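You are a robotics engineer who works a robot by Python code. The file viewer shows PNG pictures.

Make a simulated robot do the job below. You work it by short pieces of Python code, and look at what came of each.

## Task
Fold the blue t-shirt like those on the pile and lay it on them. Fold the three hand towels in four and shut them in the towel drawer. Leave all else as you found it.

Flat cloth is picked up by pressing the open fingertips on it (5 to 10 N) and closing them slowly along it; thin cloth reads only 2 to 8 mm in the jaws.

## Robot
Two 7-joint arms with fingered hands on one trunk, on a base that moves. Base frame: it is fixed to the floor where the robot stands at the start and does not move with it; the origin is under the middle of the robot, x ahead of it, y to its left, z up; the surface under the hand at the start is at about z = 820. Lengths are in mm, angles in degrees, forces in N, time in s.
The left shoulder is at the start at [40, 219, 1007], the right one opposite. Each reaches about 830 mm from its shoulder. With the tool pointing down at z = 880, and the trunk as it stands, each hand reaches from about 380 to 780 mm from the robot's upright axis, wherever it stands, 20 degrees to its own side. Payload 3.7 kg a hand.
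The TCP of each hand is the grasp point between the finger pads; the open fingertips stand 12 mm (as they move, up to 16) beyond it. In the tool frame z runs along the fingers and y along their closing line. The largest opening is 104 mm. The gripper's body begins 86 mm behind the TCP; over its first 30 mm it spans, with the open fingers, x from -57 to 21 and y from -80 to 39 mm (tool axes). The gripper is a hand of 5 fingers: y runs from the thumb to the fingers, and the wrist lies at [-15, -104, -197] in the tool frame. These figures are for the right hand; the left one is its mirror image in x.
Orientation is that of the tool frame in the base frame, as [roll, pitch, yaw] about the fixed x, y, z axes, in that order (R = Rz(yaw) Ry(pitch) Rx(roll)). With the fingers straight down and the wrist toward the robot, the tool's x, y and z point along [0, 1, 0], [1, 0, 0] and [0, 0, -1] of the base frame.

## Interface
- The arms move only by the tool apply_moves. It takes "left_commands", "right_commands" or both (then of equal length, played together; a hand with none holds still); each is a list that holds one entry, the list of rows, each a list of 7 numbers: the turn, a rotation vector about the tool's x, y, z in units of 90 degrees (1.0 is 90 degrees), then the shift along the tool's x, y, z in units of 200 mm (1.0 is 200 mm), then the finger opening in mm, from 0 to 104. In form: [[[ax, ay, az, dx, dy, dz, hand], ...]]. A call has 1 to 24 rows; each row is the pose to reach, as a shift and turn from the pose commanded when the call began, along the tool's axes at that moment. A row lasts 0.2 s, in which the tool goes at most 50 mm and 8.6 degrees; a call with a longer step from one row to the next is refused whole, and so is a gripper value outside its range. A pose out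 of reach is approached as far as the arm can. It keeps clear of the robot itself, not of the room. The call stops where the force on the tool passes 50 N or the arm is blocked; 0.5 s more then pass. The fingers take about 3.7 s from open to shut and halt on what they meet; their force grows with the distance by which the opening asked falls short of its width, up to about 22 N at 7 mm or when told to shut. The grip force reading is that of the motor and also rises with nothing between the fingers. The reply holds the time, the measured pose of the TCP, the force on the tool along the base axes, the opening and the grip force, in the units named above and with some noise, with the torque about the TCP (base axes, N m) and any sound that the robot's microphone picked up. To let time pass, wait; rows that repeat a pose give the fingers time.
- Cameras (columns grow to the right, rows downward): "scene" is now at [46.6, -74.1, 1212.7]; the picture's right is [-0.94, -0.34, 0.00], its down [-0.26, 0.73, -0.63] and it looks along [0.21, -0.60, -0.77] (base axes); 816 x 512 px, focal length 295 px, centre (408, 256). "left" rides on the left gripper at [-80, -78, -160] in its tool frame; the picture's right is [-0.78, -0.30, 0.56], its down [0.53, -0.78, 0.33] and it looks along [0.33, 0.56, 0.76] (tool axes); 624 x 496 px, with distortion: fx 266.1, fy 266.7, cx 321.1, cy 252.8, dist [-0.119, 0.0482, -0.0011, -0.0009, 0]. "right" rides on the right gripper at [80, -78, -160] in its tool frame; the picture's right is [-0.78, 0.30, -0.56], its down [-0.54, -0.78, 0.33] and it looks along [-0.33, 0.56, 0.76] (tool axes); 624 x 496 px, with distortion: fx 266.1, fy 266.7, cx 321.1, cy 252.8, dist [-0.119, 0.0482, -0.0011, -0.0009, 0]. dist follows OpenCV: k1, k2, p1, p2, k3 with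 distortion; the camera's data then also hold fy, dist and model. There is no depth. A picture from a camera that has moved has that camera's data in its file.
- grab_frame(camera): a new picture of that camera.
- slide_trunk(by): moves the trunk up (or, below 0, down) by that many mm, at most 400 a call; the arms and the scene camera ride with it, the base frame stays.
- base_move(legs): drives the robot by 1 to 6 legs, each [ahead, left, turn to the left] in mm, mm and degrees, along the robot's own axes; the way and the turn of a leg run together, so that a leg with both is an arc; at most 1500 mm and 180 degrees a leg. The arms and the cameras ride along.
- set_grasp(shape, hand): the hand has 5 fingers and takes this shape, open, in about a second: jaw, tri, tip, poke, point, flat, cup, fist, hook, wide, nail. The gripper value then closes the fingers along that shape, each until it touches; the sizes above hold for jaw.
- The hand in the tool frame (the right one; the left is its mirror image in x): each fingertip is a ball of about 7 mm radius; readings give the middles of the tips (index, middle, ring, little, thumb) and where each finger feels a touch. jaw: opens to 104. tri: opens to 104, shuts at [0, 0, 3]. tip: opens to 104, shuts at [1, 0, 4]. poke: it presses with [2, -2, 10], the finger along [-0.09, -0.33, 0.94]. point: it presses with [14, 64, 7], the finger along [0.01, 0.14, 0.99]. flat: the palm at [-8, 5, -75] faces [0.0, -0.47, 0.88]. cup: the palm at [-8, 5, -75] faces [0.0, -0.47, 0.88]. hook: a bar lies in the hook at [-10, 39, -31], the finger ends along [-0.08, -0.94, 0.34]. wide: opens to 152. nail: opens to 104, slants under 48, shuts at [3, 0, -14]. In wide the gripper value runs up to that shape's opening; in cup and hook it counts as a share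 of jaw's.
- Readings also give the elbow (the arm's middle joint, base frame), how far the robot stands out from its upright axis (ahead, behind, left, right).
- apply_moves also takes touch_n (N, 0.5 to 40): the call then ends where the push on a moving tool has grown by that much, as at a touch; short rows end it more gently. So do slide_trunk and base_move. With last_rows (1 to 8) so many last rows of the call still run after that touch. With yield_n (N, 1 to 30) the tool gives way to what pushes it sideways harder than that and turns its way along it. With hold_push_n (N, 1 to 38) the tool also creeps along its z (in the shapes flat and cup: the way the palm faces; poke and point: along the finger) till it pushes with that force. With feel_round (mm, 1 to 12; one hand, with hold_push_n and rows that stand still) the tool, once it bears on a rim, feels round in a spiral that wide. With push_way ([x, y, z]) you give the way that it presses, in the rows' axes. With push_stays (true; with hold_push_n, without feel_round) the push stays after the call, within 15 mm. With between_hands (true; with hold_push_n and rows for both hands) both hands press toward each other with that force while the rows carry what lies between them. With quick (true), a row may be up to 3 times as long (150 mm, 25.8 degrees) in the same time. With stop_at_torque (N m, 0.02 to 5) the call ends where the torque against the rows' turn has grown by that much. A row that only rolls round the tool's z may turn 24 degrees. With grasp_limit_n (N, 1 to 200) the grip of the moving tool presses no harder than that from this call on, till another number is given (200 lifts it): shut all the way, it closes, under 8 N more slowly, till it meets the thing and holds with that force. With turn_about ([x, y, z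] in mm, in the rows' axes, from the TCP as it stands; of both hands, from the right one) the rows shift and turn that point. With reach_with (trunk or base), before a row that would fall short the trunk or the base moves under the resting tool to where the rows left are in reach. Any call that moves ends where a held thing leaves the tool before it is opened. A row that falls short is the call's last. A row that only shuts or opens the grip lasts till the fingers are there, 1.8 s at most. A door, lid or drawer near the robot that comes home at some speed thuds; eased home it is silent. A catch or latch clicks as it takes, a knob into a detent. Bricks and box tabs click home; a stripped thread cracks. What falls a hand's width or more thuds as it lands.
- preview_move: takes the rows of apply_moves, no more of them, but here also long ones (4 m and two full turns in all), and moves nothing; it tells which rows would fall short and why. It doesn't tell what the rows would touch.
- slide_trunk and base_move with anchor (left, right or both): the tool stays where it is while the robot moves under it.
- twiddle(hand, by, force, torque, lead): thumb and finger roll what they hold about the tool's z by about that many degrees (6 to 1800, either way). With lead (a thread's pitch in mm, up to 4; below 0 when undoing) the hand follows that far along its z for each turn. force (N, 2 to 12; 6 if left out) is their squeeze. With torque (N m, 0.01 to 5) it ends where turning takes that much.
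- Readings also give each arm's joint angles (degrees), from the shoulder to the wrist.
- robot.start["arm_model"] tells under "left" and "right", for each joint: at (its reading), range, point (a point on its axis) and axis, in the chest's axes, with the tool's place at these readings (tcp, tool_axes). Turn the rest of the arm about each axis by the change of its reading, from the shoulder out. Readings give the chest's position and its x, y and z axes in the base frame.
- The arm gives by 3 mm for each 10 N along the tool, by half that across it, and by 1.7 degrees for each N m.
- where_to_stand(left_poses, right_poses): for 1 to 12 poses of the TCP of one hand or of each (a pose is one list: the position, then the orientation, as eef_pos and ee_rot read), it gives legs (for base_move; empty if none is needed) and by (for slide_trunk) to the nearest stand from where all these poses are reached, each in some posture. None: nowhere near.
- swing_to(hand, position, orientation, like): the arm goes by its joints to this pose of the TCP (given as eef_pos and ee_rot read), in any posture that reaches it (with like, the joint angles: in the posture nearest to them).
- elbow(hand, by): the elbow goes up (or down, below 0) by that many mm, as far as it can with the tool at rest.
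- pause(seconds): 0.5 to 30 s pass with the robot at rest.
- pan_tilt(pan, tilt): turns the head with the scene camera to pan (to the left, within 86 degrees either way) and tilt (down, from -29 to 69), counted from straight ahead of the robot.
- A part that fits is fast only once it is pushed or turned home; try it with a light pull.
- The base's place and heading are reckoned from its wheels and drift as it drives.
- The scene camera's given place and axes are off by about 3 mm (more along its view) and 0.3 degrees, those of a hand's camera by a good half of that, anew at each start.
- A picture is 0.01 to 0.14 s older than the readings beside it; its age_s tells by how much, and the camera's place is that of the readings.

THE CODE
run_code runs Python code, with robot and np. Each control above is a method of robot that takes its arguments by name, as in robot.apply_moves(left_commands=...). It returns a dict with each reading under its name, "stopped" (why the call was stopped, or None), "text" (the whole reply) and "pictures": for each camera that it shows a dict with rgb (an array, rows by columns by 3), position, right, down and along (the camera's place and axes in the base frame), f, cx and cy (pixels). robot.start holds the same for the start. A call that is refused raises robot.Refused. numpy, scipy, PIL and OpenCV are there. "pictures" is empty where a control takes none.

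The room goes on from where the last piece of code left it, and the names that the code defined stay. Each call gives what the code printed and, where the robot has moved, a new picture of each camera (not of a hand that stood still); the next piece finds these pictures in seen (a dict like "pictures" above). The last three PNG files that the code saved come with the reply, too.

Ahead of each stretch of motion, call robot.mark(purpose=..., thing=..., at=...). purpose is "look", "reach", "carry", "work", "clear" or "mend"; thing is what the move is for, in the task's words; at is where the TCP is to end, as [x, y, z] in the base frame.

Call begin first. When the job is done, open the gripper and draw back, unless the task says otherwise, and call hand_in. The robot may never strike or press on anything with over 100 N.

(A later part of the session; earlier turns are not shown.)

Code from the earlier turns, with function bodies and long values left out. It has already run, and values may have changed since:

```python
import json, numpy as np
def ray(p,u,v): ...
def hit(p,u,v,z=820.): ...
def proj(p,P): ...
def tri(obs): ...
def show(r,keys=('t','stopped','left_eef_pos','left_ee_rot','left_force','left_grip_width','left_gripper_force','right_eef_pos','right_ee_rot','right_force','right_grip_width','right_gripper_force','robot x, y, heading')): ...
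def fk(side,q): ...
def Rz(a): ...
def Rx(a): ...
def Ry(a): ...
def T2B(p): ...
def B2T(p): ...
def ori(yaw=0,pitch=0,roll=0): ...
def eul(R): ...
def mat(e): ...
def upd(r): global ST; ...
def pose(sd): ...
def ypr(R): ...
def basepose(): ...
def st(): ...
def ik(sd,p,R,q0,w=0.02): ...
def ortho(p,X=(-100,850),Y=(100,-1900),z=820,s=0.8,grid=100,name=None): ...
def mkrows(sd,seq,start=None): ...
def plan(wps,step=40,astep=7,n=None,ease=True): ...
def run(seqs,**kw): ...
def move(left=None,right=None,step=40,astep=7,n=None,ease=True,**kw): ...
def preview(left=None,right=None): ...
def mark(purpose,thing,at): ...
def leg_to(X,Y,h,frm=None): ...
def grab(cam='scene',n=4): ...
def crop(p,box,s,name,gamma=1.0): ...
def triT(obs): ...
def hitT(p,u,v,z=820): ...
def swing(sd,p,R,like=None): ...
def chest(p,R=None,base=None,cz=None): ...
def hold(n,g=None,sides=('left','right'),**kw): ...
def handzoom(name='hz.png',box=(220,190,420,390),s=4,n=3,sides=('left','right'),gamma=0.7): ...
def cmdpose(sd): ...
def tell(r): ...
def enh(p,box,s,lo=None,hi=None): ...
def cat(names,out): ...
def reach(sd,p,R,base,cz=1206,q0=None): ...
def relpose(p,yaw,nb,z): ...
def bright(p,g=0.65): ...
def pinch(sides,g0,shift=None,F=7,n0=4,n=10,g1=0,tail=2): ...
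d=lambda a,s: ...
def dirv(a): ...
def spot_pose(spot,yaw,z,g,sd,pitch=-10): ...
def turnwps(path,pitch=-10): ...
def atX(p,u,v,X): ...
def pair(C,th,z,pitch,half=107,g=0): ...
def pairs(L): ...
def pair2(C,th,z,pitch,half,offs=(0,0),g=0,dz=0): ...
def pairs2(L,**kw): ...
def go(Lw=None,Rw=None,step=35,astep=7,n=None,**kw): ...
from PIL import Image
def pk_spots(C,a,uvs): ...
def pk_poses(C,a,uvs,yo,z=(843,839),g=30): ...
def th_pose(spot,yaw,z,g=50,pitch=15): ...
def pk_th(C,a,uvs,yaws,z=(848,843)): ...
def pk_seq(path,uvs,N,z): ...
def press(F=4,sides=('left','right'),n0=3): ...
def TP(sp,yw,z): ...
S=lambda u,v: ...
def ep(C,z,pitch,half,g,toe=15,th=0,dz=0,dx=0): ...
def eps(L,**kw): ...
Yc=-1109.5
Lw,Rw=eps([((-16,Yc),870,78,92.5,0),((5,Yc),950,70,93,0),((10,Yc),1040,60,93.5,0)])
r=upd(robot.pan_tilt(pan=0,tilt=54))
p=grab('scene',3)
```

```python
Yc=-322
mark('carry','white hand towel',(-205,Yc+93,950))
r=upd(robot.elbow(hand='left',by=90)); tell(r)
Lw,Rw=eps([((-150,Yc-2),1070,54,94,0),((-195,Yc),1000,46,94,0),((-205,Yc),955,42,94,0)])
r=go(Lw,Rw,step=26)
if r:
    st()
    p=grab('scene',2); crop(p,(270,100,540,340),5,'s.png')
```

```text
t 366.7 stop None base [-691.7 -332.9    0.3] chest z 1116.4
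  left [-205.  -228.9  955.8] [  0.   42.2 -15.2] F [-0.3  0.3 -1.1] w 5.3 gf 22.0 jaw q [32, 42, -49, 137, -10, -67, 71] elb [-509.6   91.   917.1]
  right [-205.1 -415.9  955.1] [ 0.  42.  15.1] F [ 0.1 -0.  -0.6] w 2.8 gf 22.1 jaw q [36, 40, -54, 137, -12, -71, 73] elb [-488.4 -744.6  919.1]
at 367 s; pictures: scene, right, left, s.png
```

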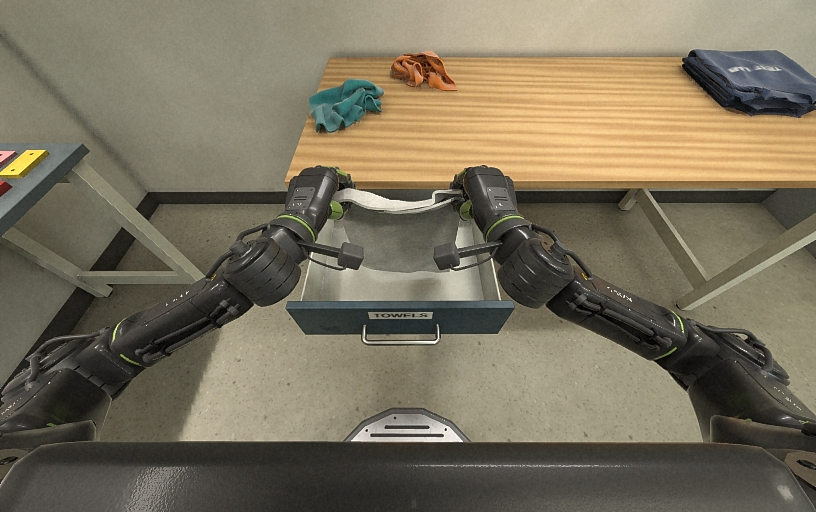

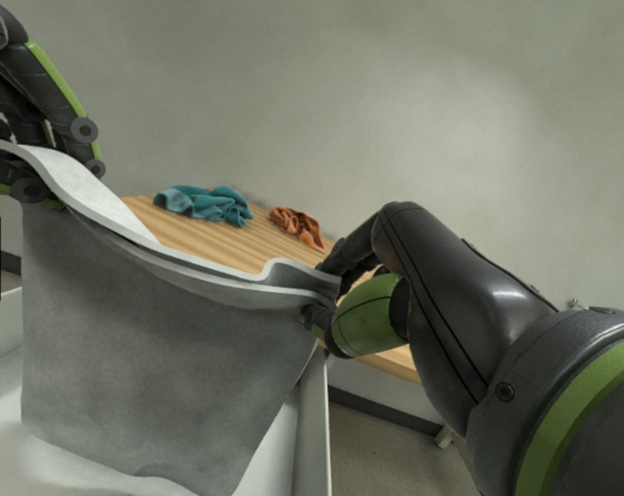

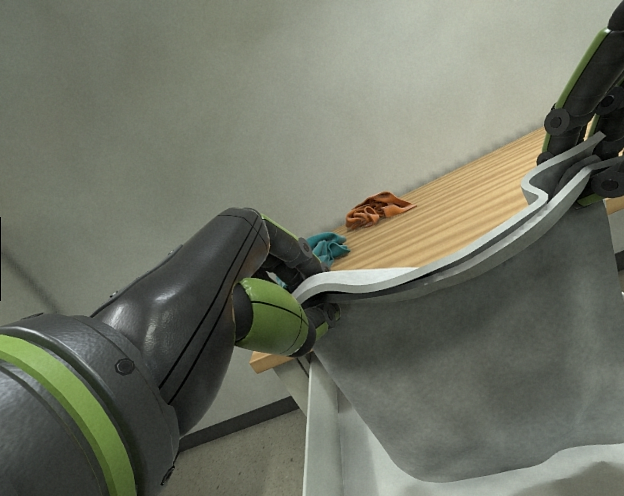

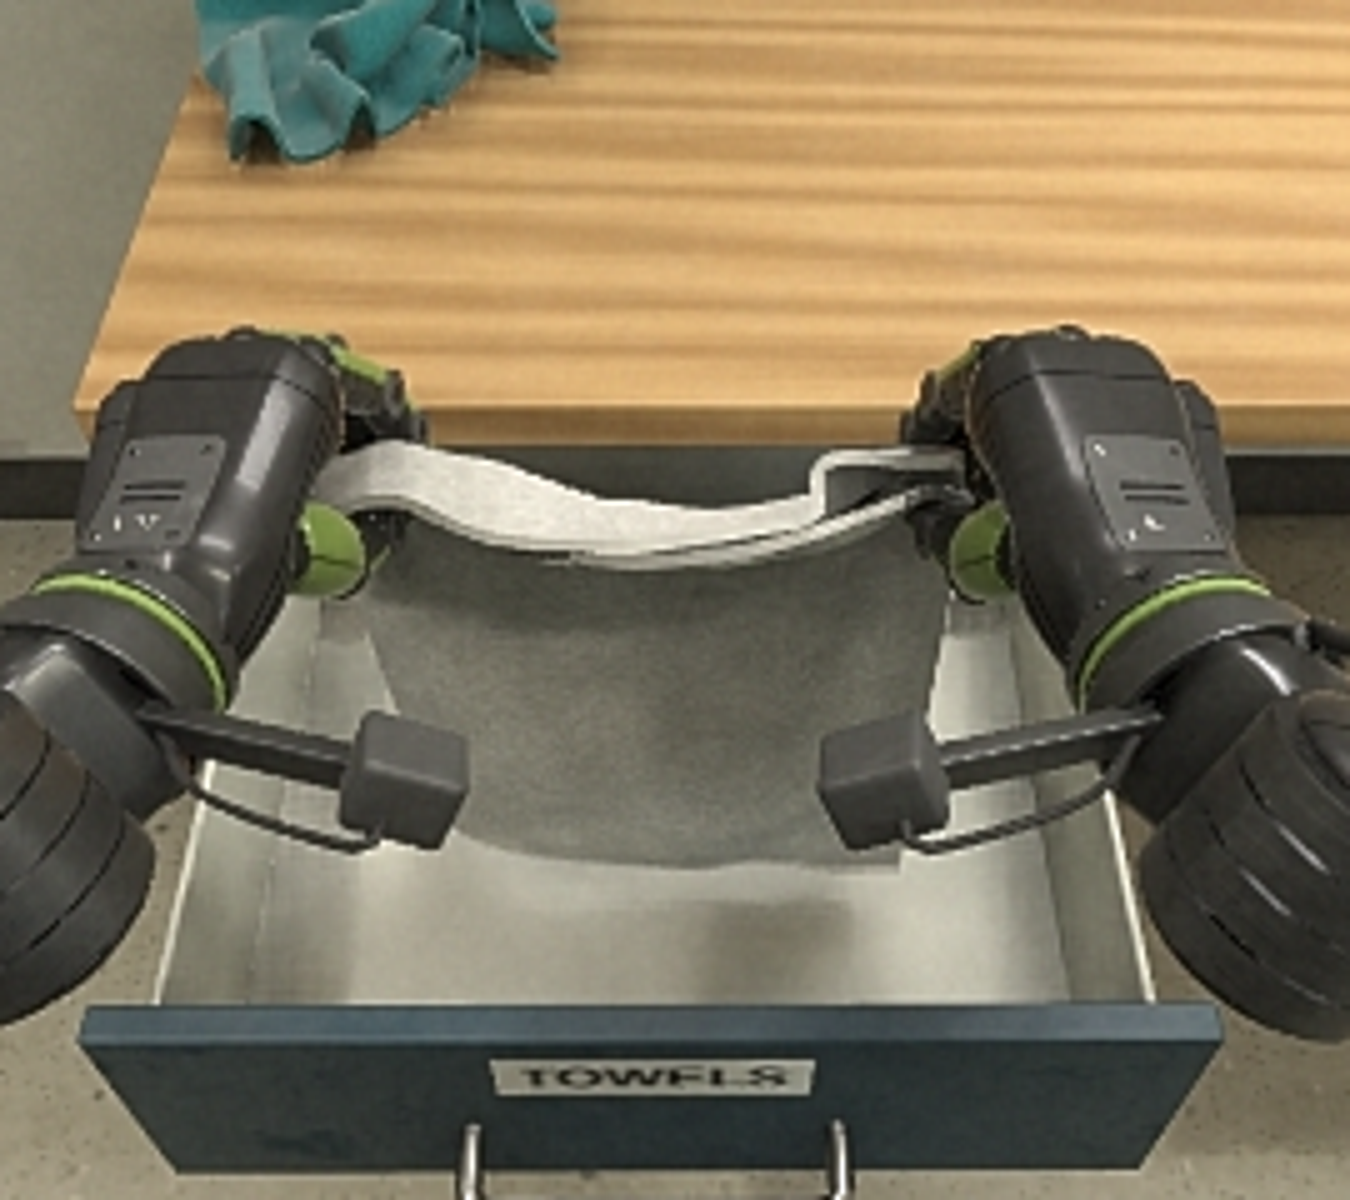

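```python
pl=grab('left',1);pr=grab('right',1);p=grab('scene',1)
crop(pl,(330,330,624,496),3,'a.png',0.8);crop(pr,(0,330,330,496),3,'b.png',0.8);cat(['a.png','b.png'],'z.png')
crop(p,(330,220,480,300),10,'s.png',0.8)
```

```text
at 368 s; pictures: z.png, s.png
```

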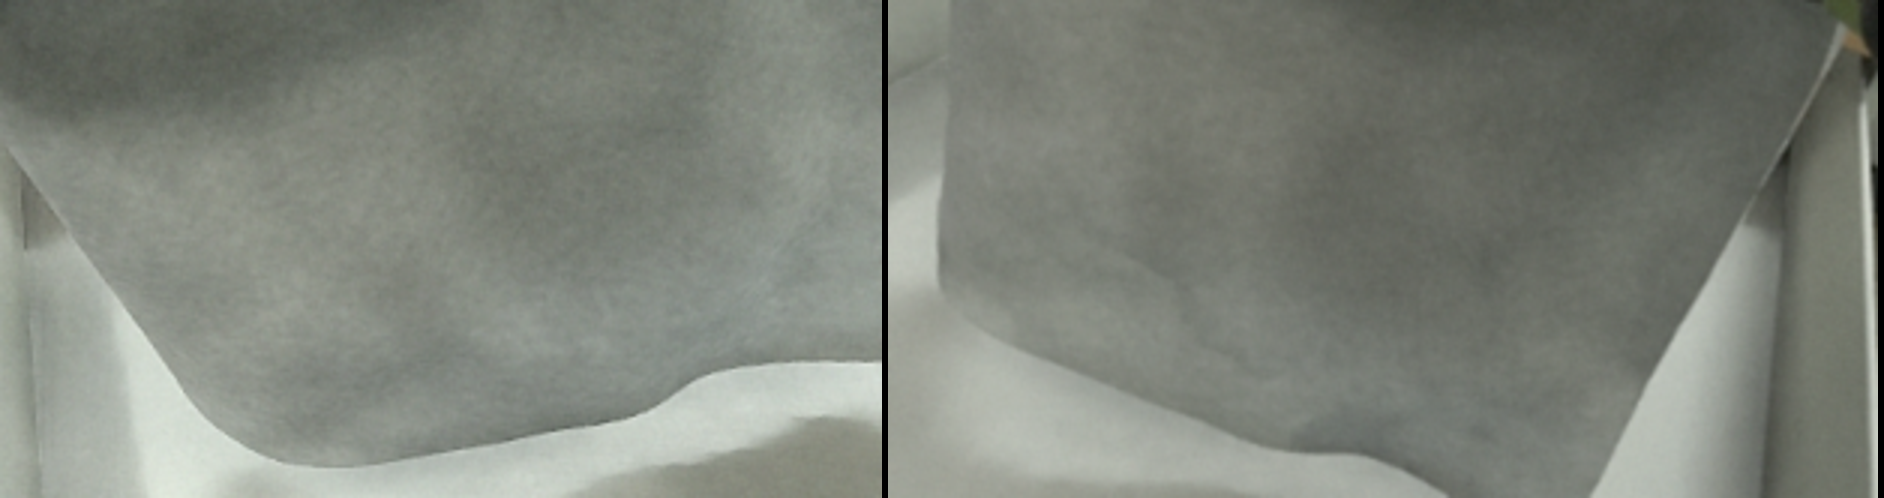

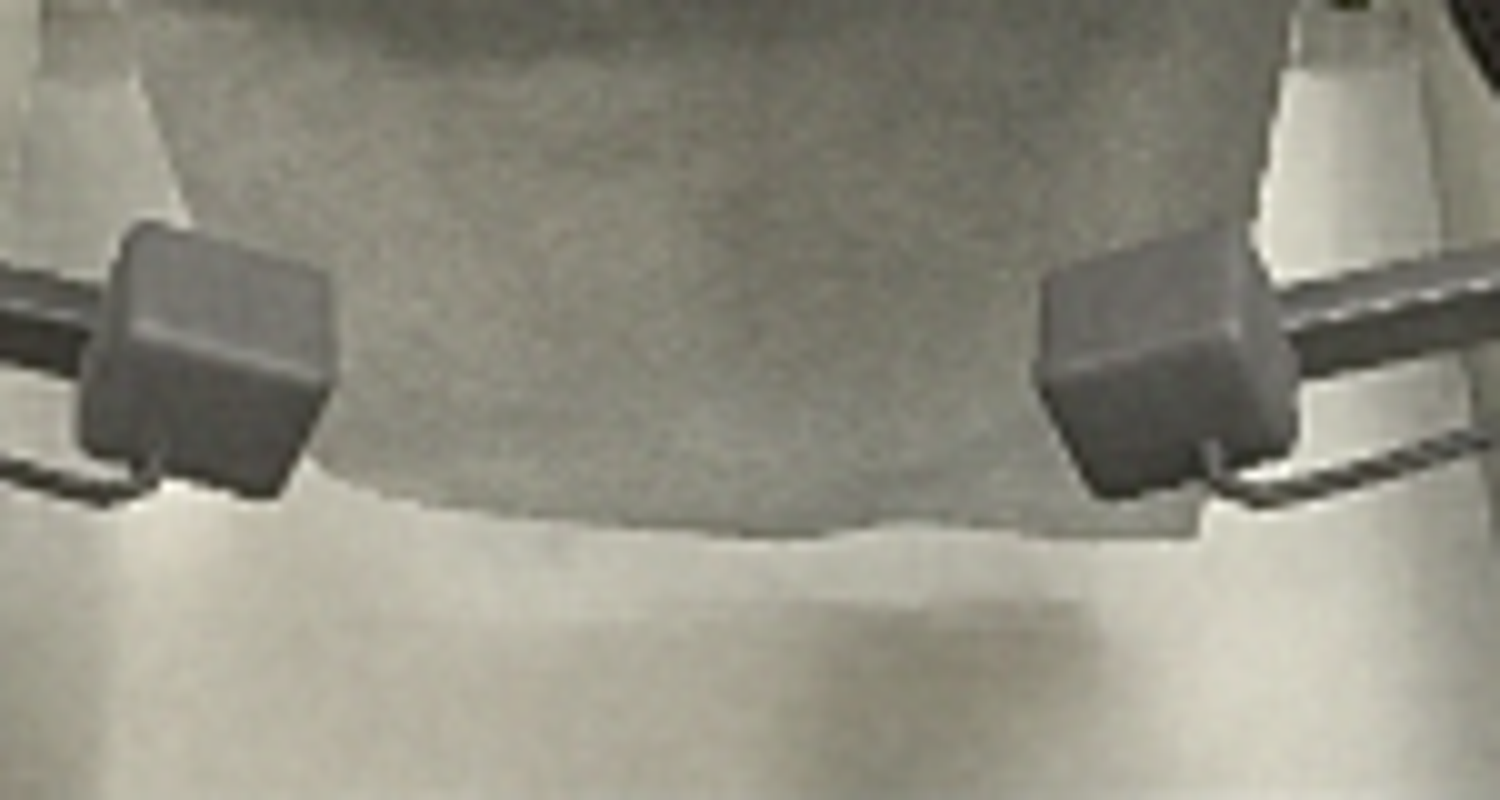

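```python
print('kink',triT([(pl,330+715/3,330+373/3),(pr,(1365-888)/3,330+456/3),(p,330+90.5,220+52.3)]))
print('kink2',triT([(pl,330+640/3,330+413/3),(pr,(1290-888)/3,330+450/3),(p,330+80,220+54)]))
for z in (690,700): print(z,hitT(p,330+119.7,220+53.8,z),hitT(p,330+31,220+46,z),hitT(pr,(940-888)/3,330+285/3,z),hitT(pl,330+220/3,330+420/3,z))
```

```text
kink (array([-207.1, -362.5,  716.4]), array([0.1, 3.1, 3.1]))
kink2 (array([-204.3, -338.7,  703.8]), array([0.7, 3.8, 4.5]))
690 [-191.6 -434.9  690. ] [-169.2 -209.2  690. ] [-181.9 -214.2  690. ] [-159.3 -205.2  690. ]
700 [-198.  -433.3  700. ] [-175.9 -211.1  700. ] [-187.7 -219.1  700. ] [-165.7 -207.   700. ]
at 368 s; pictures: none, as the robot has not moved
```

```python
mark('work','white hand towel',(-42,Yc+94,780))
Lw,Rw=eps([((-205,Yc),927,41,94,0),((-182,Yc),912,40,94,0),((-150,Yc),888,37,94,0),((-100,Yc),840,31,94,0),((-43,Yc),780,24,94,0)])
r=go(Lw,Rw,step=20)
if r:
    st()
    p=grab('scene',2); crop(p,(290,150,520,320),6,'s.png')
    pl=grab('left',2);pr=grab('right',2)
    ortho(pl,X=(-280,30),Y=(-140,-510),z=670,s=2.4,grid=50,name='a.png');ortho(pr,X=(-280,30),Y=(-140,-510),z=670,s=2.4,grid=50,name='b.png')
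    cat(['a.png','b.png'],'o.png')
```

```text
t 371.1 stop None base [-691.7 -332.9    0.3] chest z 1116.2
  left [ -43.7 -226.5  779.8] [  0.3  23.8 -14.9] F [-0.3 -0.  -0.5] w 5.0 gf 22.0 jaw q [44, 29, -57, 84, 8, -40, 65] elb [-443.5   25.4  919.1]
  right [ -43.3 -416.4  779.8] [-0.2 23.9 15.1] F [-0.1  0.3  0. ] w 1.2 gf 22.2 jaw q [46, 28, -61, 84, 5, -42, 70] elb [-431.1 -682.3  922.1]
at 371 s; pictures: scene, right, left, s.png, o.png
```

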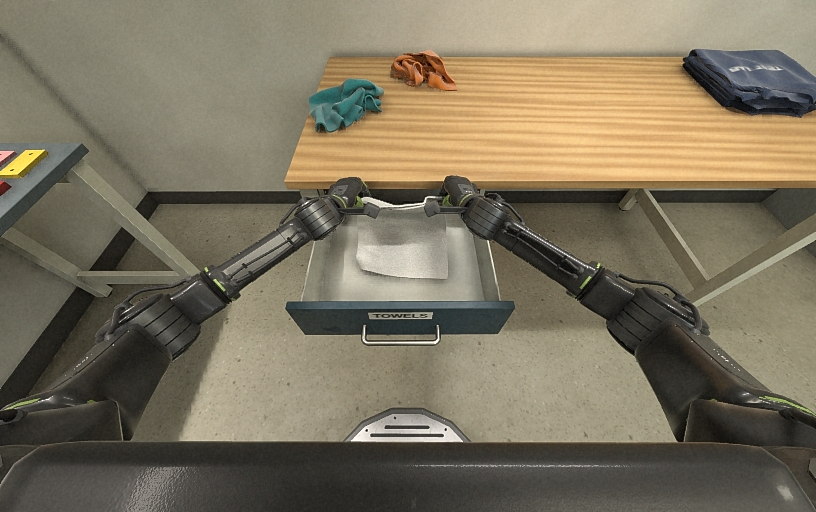

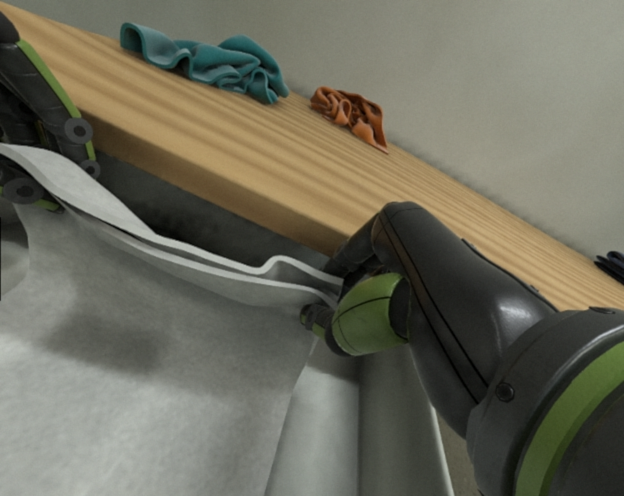

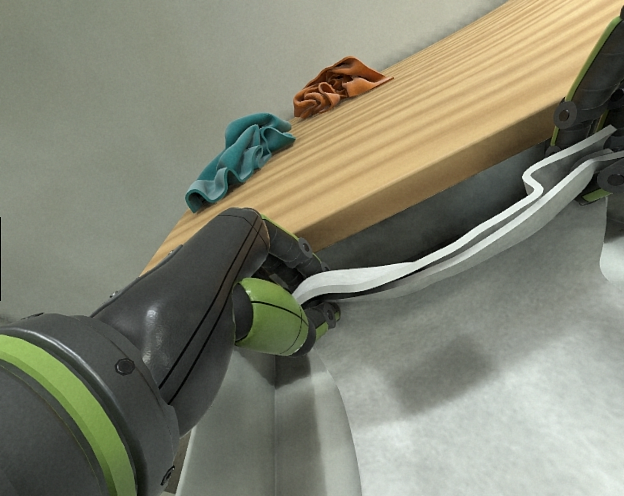

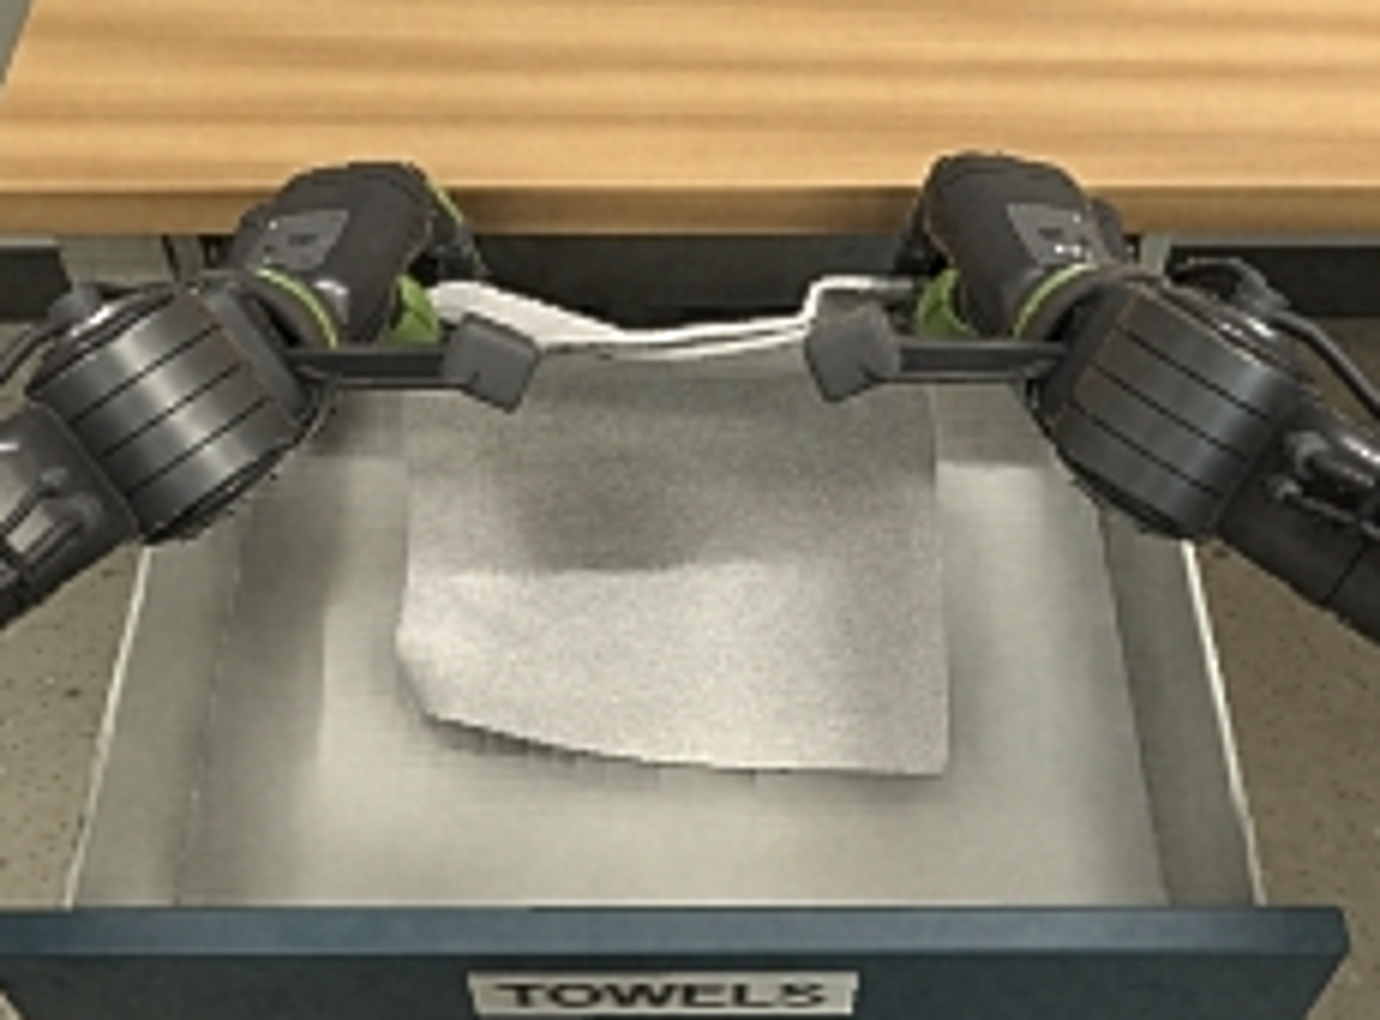

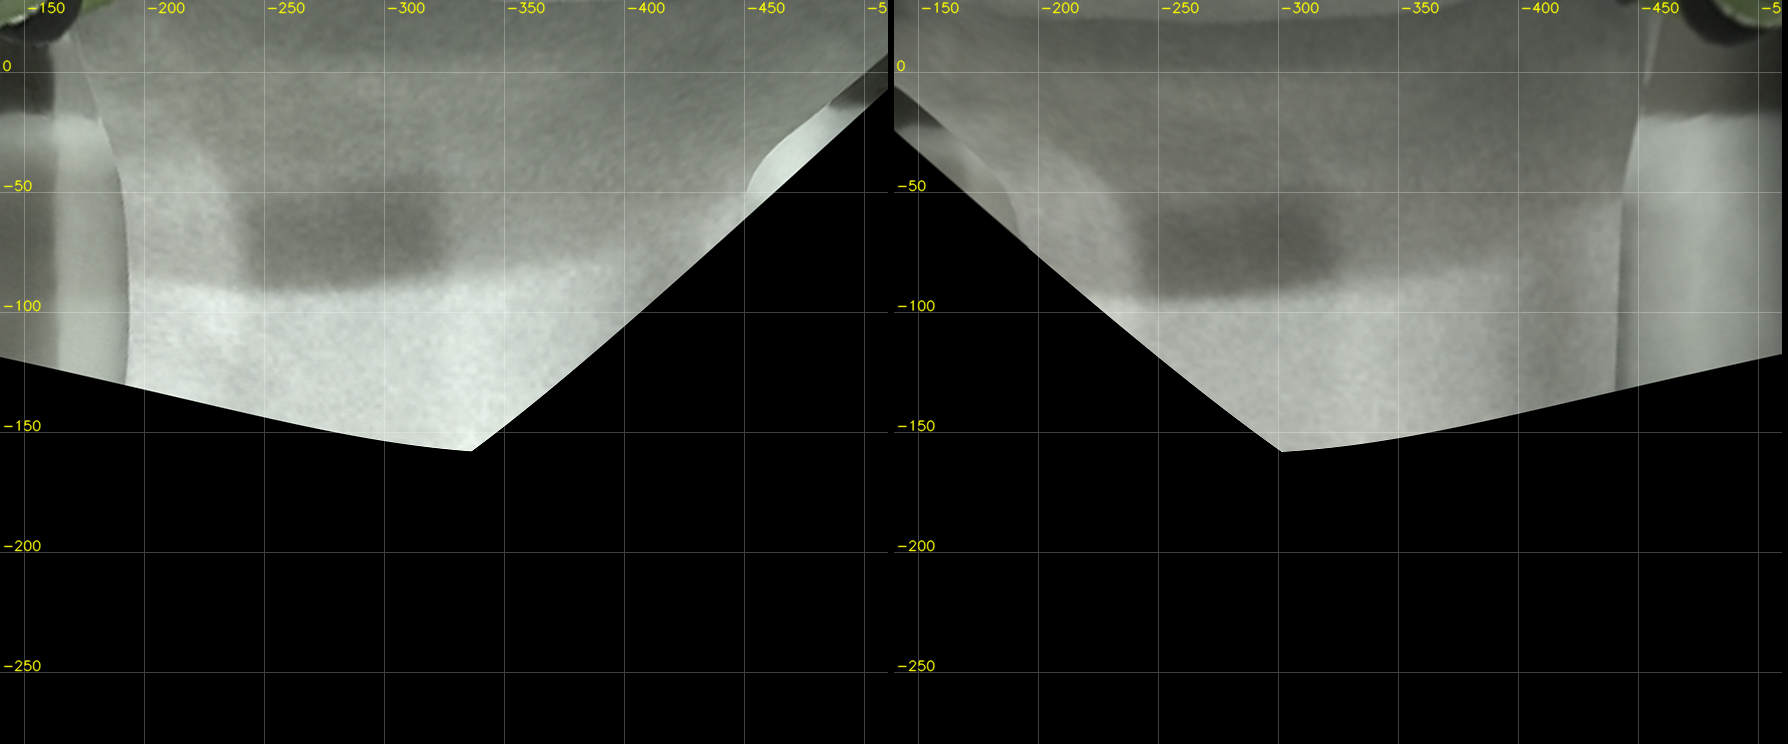

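```python
p=grab('scene',10); crop(p,(345,235,460,295),14,'s.png')
for z in (668,680): print([hitT(p,u,v,z) for u,v in [(447,279),(420,278.5),(385,274.5),(361,269),(356,258)]])
```

```text
[array([-193.1, -430.2,  668. ]), array([-192. , -360.8,  668. ]), array([-180.4, -270. ,  668. ]), array([-163.6, -206. ,  668. ]), array([-128.2, -188.9,  668. ])]
[array([-200.5, -428.4,  680. ]), array([-199.4, -360.3,  680. ]), array([-188. , -271.2,  680. ]), array([-171.5, -208.3,  680. ]), array([-136.7, -191.6,  680. ])]
at 371 s; pictures: s.png
```

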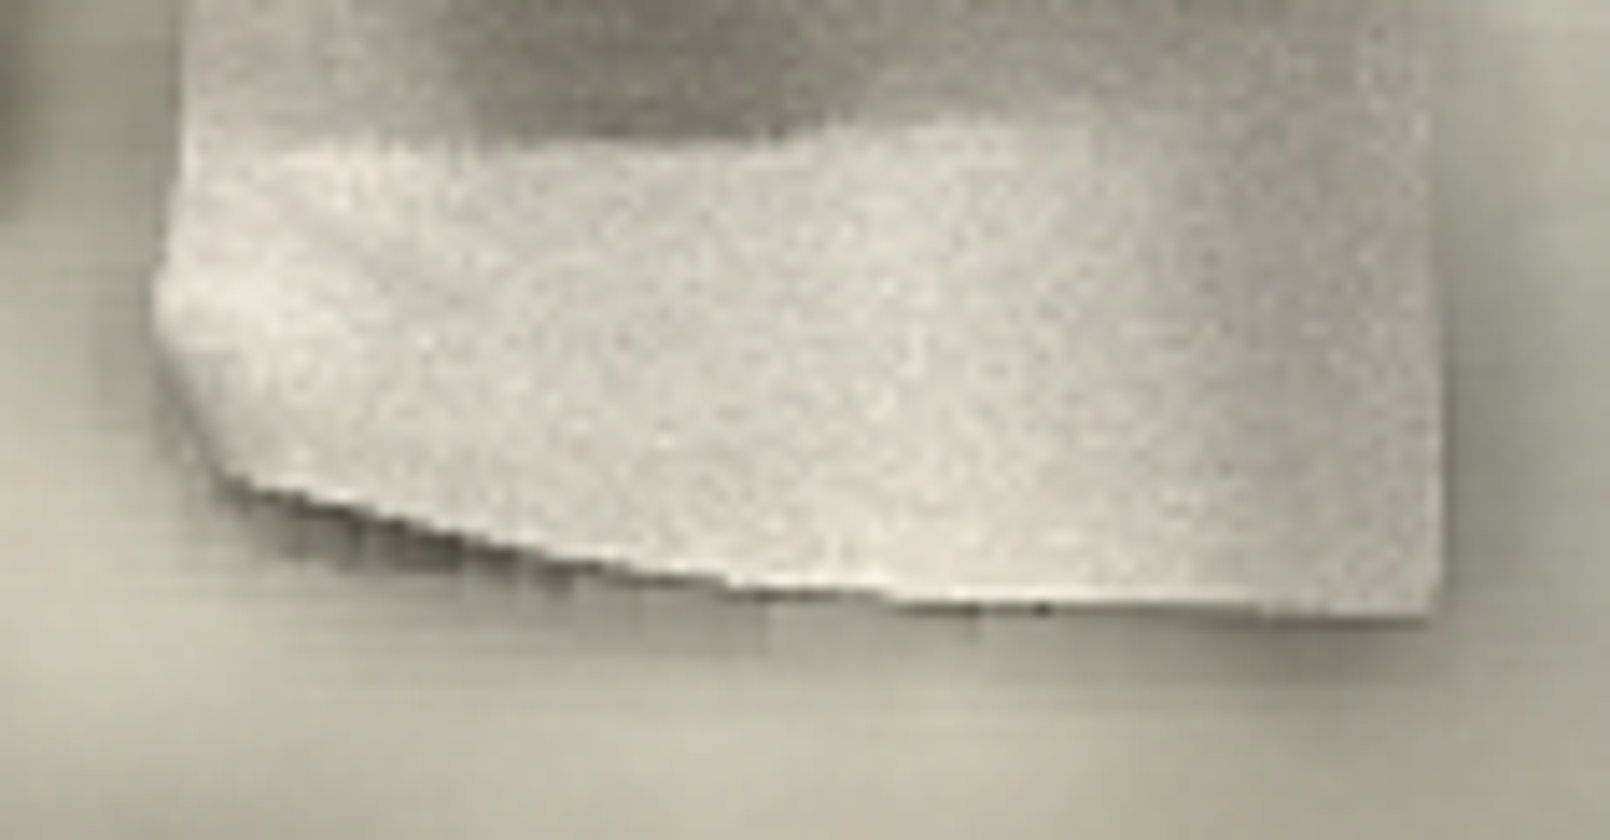

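```python
for base,C,z,pit in [((-692,-333,0),(-185,-322),952,10),((-772,-333,0),(-265,-322),950,10),((-772,-333,0),(-265,-322),950,0),((-772,-333,0),(-170,-322),915,5),((-772,-333,0),(-43,-322),780,20),((-772,-333,0),(-150,-322),690,12)]:
    L,R=ep(C,z,pit,94,0)
    print(C,z,pit,reach('left',np.array(L[0]),L[1],np.array(base,float),cz=1116),reach('right',np.array(R[0]),R[1],np.array(base,float),cz=1116)[:2])
```

```text
(-185, -322) 952 10 ([45, 27, -33, 121, 30, -94, 52], np.float64(0.0), np.float64(0.0), array([ 253.,  356., -192.])) ([45, 24, -34, 120, 28, -95, 52], np.float64(0.0))
(-265, -322) 950 10 ([44, 27, -33, 121, 30, -94, 51], np.float64(0.0), np.float64(0.0), array([ 252.,  356., -193.])) ([45, 24, -34, 120, 27, -95, 52], np.float64(0.0))
(-265, -322) 950 0 ([50, 26, -33, 114, 39, -100, 52], np.float64(0.0), np.float64(0.0), array([ 273.,  348., -174.])) ([51, 23, -34, 113, 36, -101, 53], np.float64(0.0))
(-170, -322) 915 5 ([51, 21, -35, 94, 32, -82, 42], np.float64(0.0), np.float64(0.0), array([ 283.,  326., -175.])) ([52, 19, -36, 93, 30, -83, 43], np.float64(0.0))
(-43, -322) 780 20 ([50, 10, -37, 52, 23, -34, 29], np.float64(0.1), np.float64(0.0), array([ 290.,  266., -190.])) ([50, 8, -38, 51, 20, -34, 32], np.float64(0.1))
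(-150, -322) 690 12 ([32, 16, -37, 72, 16, -41, 38], np.float64(0.0), np.float64(0.0), array([ 217.,  297., -252.])) ([32, 14, -38, 71, 14, -42, 40], np.float64(0.0))
at 371 s; pictures: none, as the robot has not moved
```

```python
mark('mend','white hand towel',(-263,Yc+94,958))
Lw,Rw=eps([((-85,Yc),845,18,94,0),((-150,Yc),915,10,94,0),((-183,Yc),958,5,94,0)])
r=go(Lw,Rw,step=24)
if r:
    r=upd(robot.base_move(legs=[[-80,0,0]])); tell(r)
    r=upd(robot.pause(seconds=1.0)); st()
    p=grab('scene',2); crop(p,(290,130,520,320),6,'s.png',0.8)
    pl=grab('left',1);pr=grab('right',1)
```

```text
t 376.9 stop None base [-766.8 -332.3    0.9] chest z 1115.7
  left [-262.  -226.7  957.2] [  0.    5.3 -15.1] F [-0.1  0.5 -1. ] w 3.4 gf 21.6 jaw q [61, 39, -51, 119, 45, -86, 66] elb [-498.5   76.  1004.1]
  right [-260.8 -414.8  957.9] [ 0.2  5.2 14.7] F [-0.2 -0.1 -0.4] w 0.6 gf 22.1 jaw q [63, 36, -53, 118, 44, -88, 69] elb [-480.5 -725.6 1007. ]
at 378 s; pictures: scene, right, left, s.png
```

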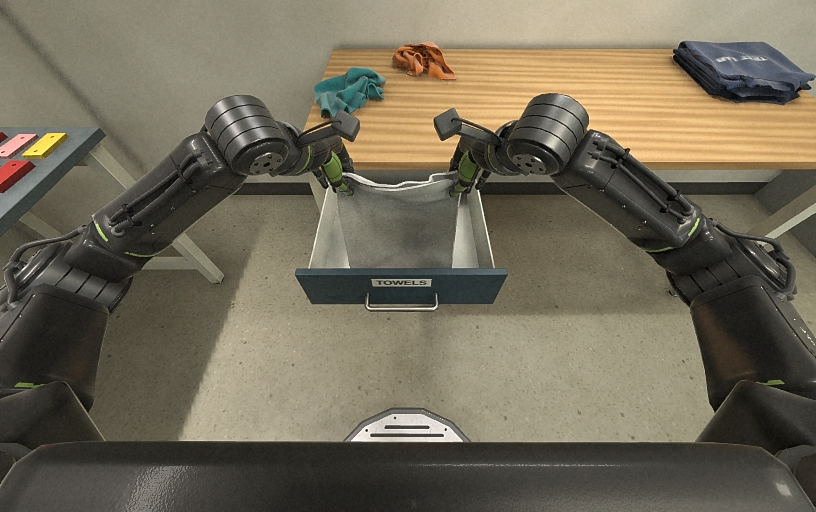

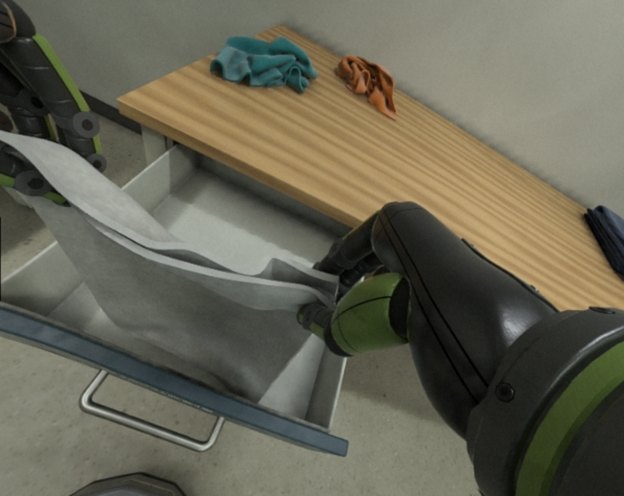

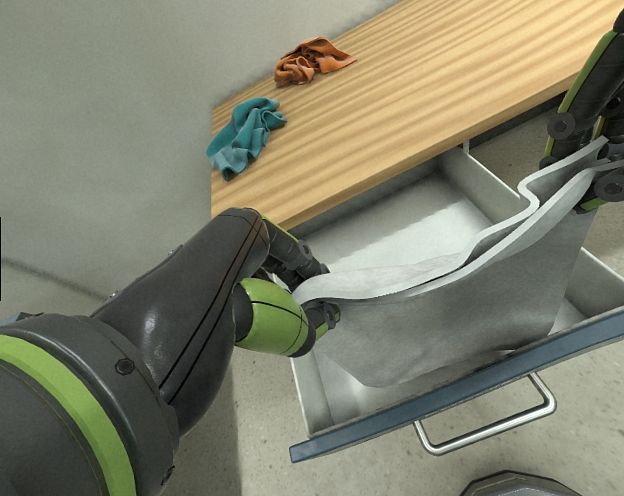

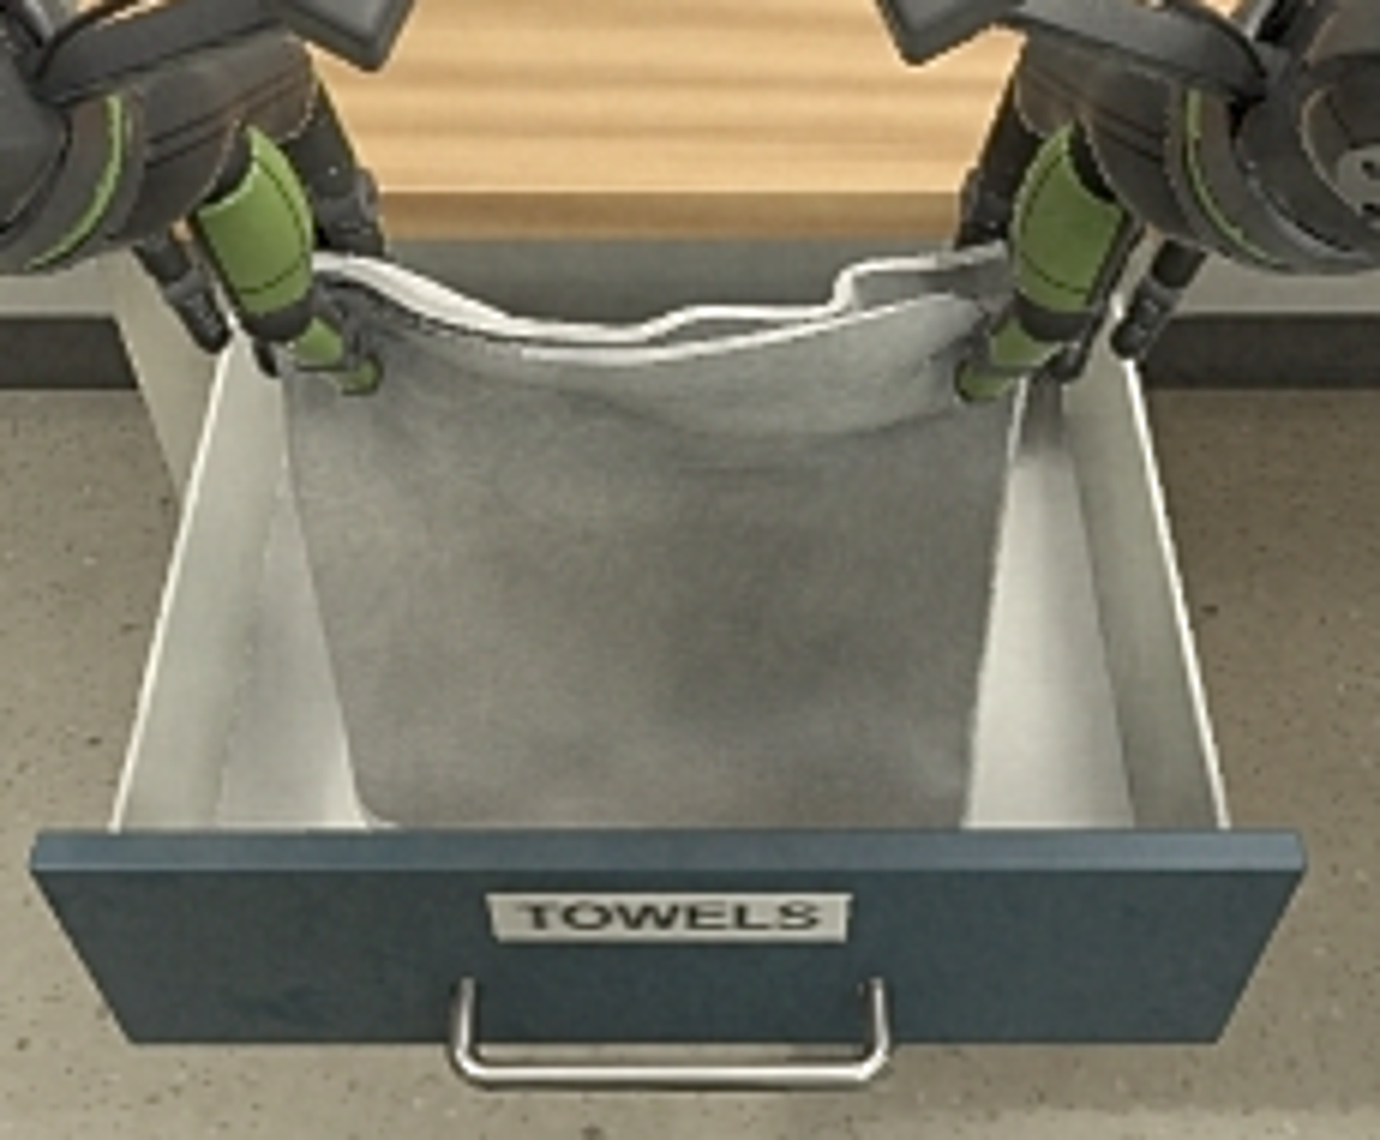

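```python
pl=grab('left',3);pr=grab('right',3)
crop(pl,(280,230,600,440),3,'a.png',0.8);crop(pr,(40,230,360,440),3,'b.png',0.7);cat(['a.png','b.png'],'z.png')
print(triT([(pl,372,388),(pr,122,328)]),triT([(pl,548,335),(pr,258,402)]))
print([hitT(pr,*uv,789) for uv in [(10,305),(340,438)]],[hitT(pl,*uv,789) for uv in [(292,447),(620,307)]])
print(hitT(pr,200,160,821),hitT(pl,400,165,821))
```

```text
(array([-265.8, -183. ,  596.8]), array([2.6, 2.6])) (array([-310.4, -431.8,  739.9]), array([1.5, 1.5]))
[array([-318.2, -153.8,  789. ]), array([-320.3, -532. ,  789. ])] [array([-326.2,  -98.8,  789. ]), array([-317.5, -483.9,  789. ])]
[ -43.6 -197.   821. ] [  -8.9 -391.8  821. ]
at 380 s; pictures: z.png
```

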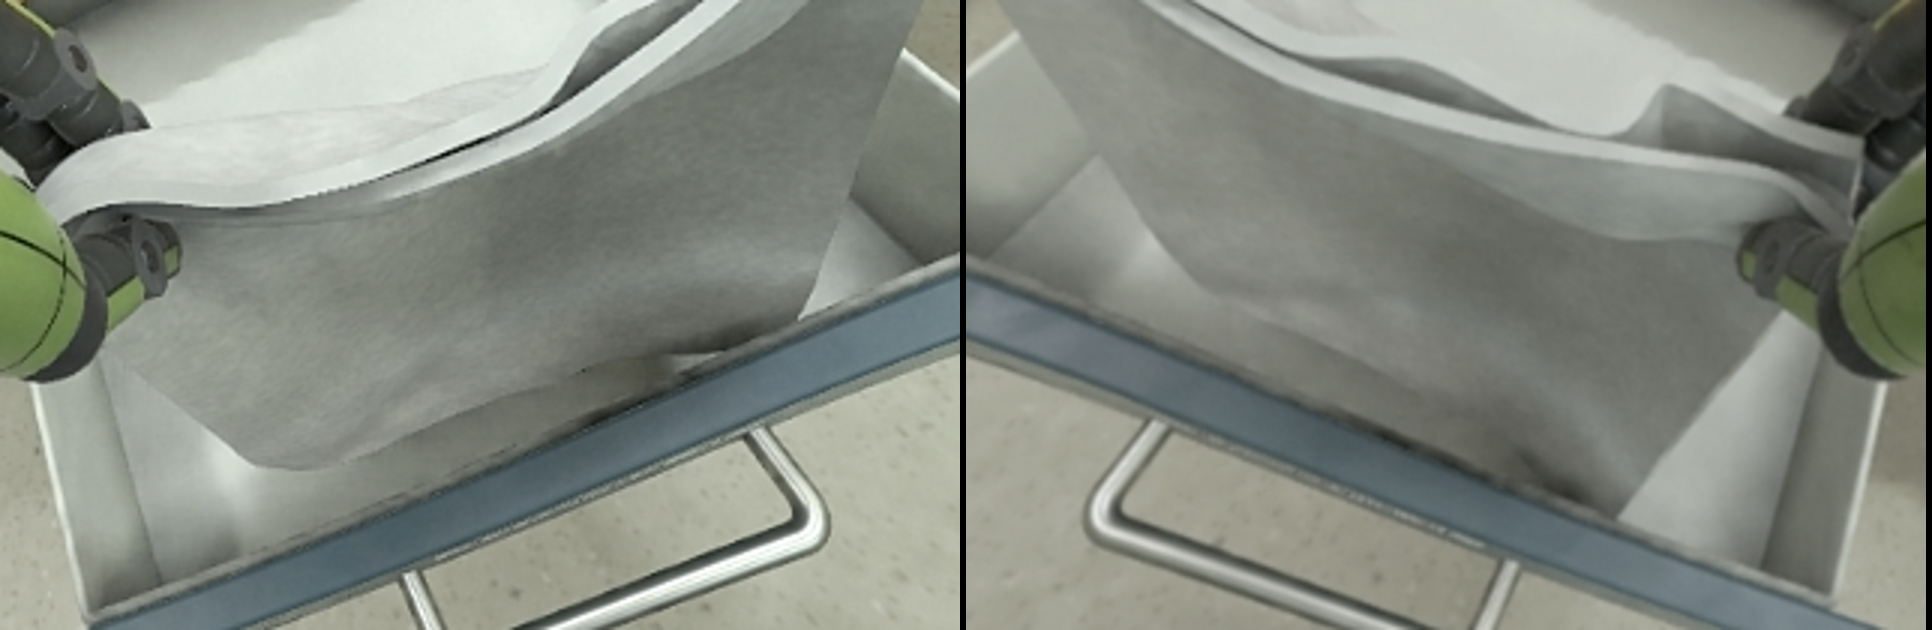

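```python
def rows_ep(L,**kw):
    P=[ep(*a,**kw) for a in L]
    return {'left':[(np.array(p[0][0],float),p[0][1],p[0][2]) for p in P],'right':[(np.array(p[1][0],float),p[1][1],p[1][2]) for p in P]}
def gorows(sq,**kw):
    r=robot.preview_move(**{sd+'_commands':[mkrows(sd,s)] for sd,s in sq.items()})
    if not r['text'].startswith('every row'):
        print('NOT RUN:',r['text']); return None
    return run(sq,**kw)
Yc=-321
mark('work','white hand towel',(-44,Yc+94,775))
sq=rows_ep([((x,Yc),z,pt,94,0) for x,z,pt in [(-236,947,5),(-196,933,5),(-156,918,6),(-121,897,8),(-93,868,10),(-71,836,12),(-55,806,14),(-46,784,16),(-44,775,16)]])
r=gorows(sq)
if r:
    st()
    p=grab('scene',6); crop(p,(330,170,480,290),10,'s.png')
    ortho(p,X=(-280,30),Y=(-140,-510),z=672,s=2.4,grid=50,name='o.png')
```

```text
t 382.5 stop None base [-766.8 -332.3    0.9] chest z 1115.6
  left [ -44.  -226.9  774.9] [ -0.1  16.  -15. ] F [-0.1  0.4 -0.9] w 3.4 gf 21.4 jaw q [57, 16, -58, 53, 33, -34, 42] elb [-463.   -37.6  957.1]
  right [ -43.6 -415.4  774.2] [-0.1 16.  15. ] F [ 0.3 -0.1  0.1] w 0.0 gf 21.8 jaw q [57, 16, -59, 54, 29, -35, 47] elb [-456.6 -617.8  955.8]
at 382 s; pictures: scene, right, left, s.png, o.png
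```

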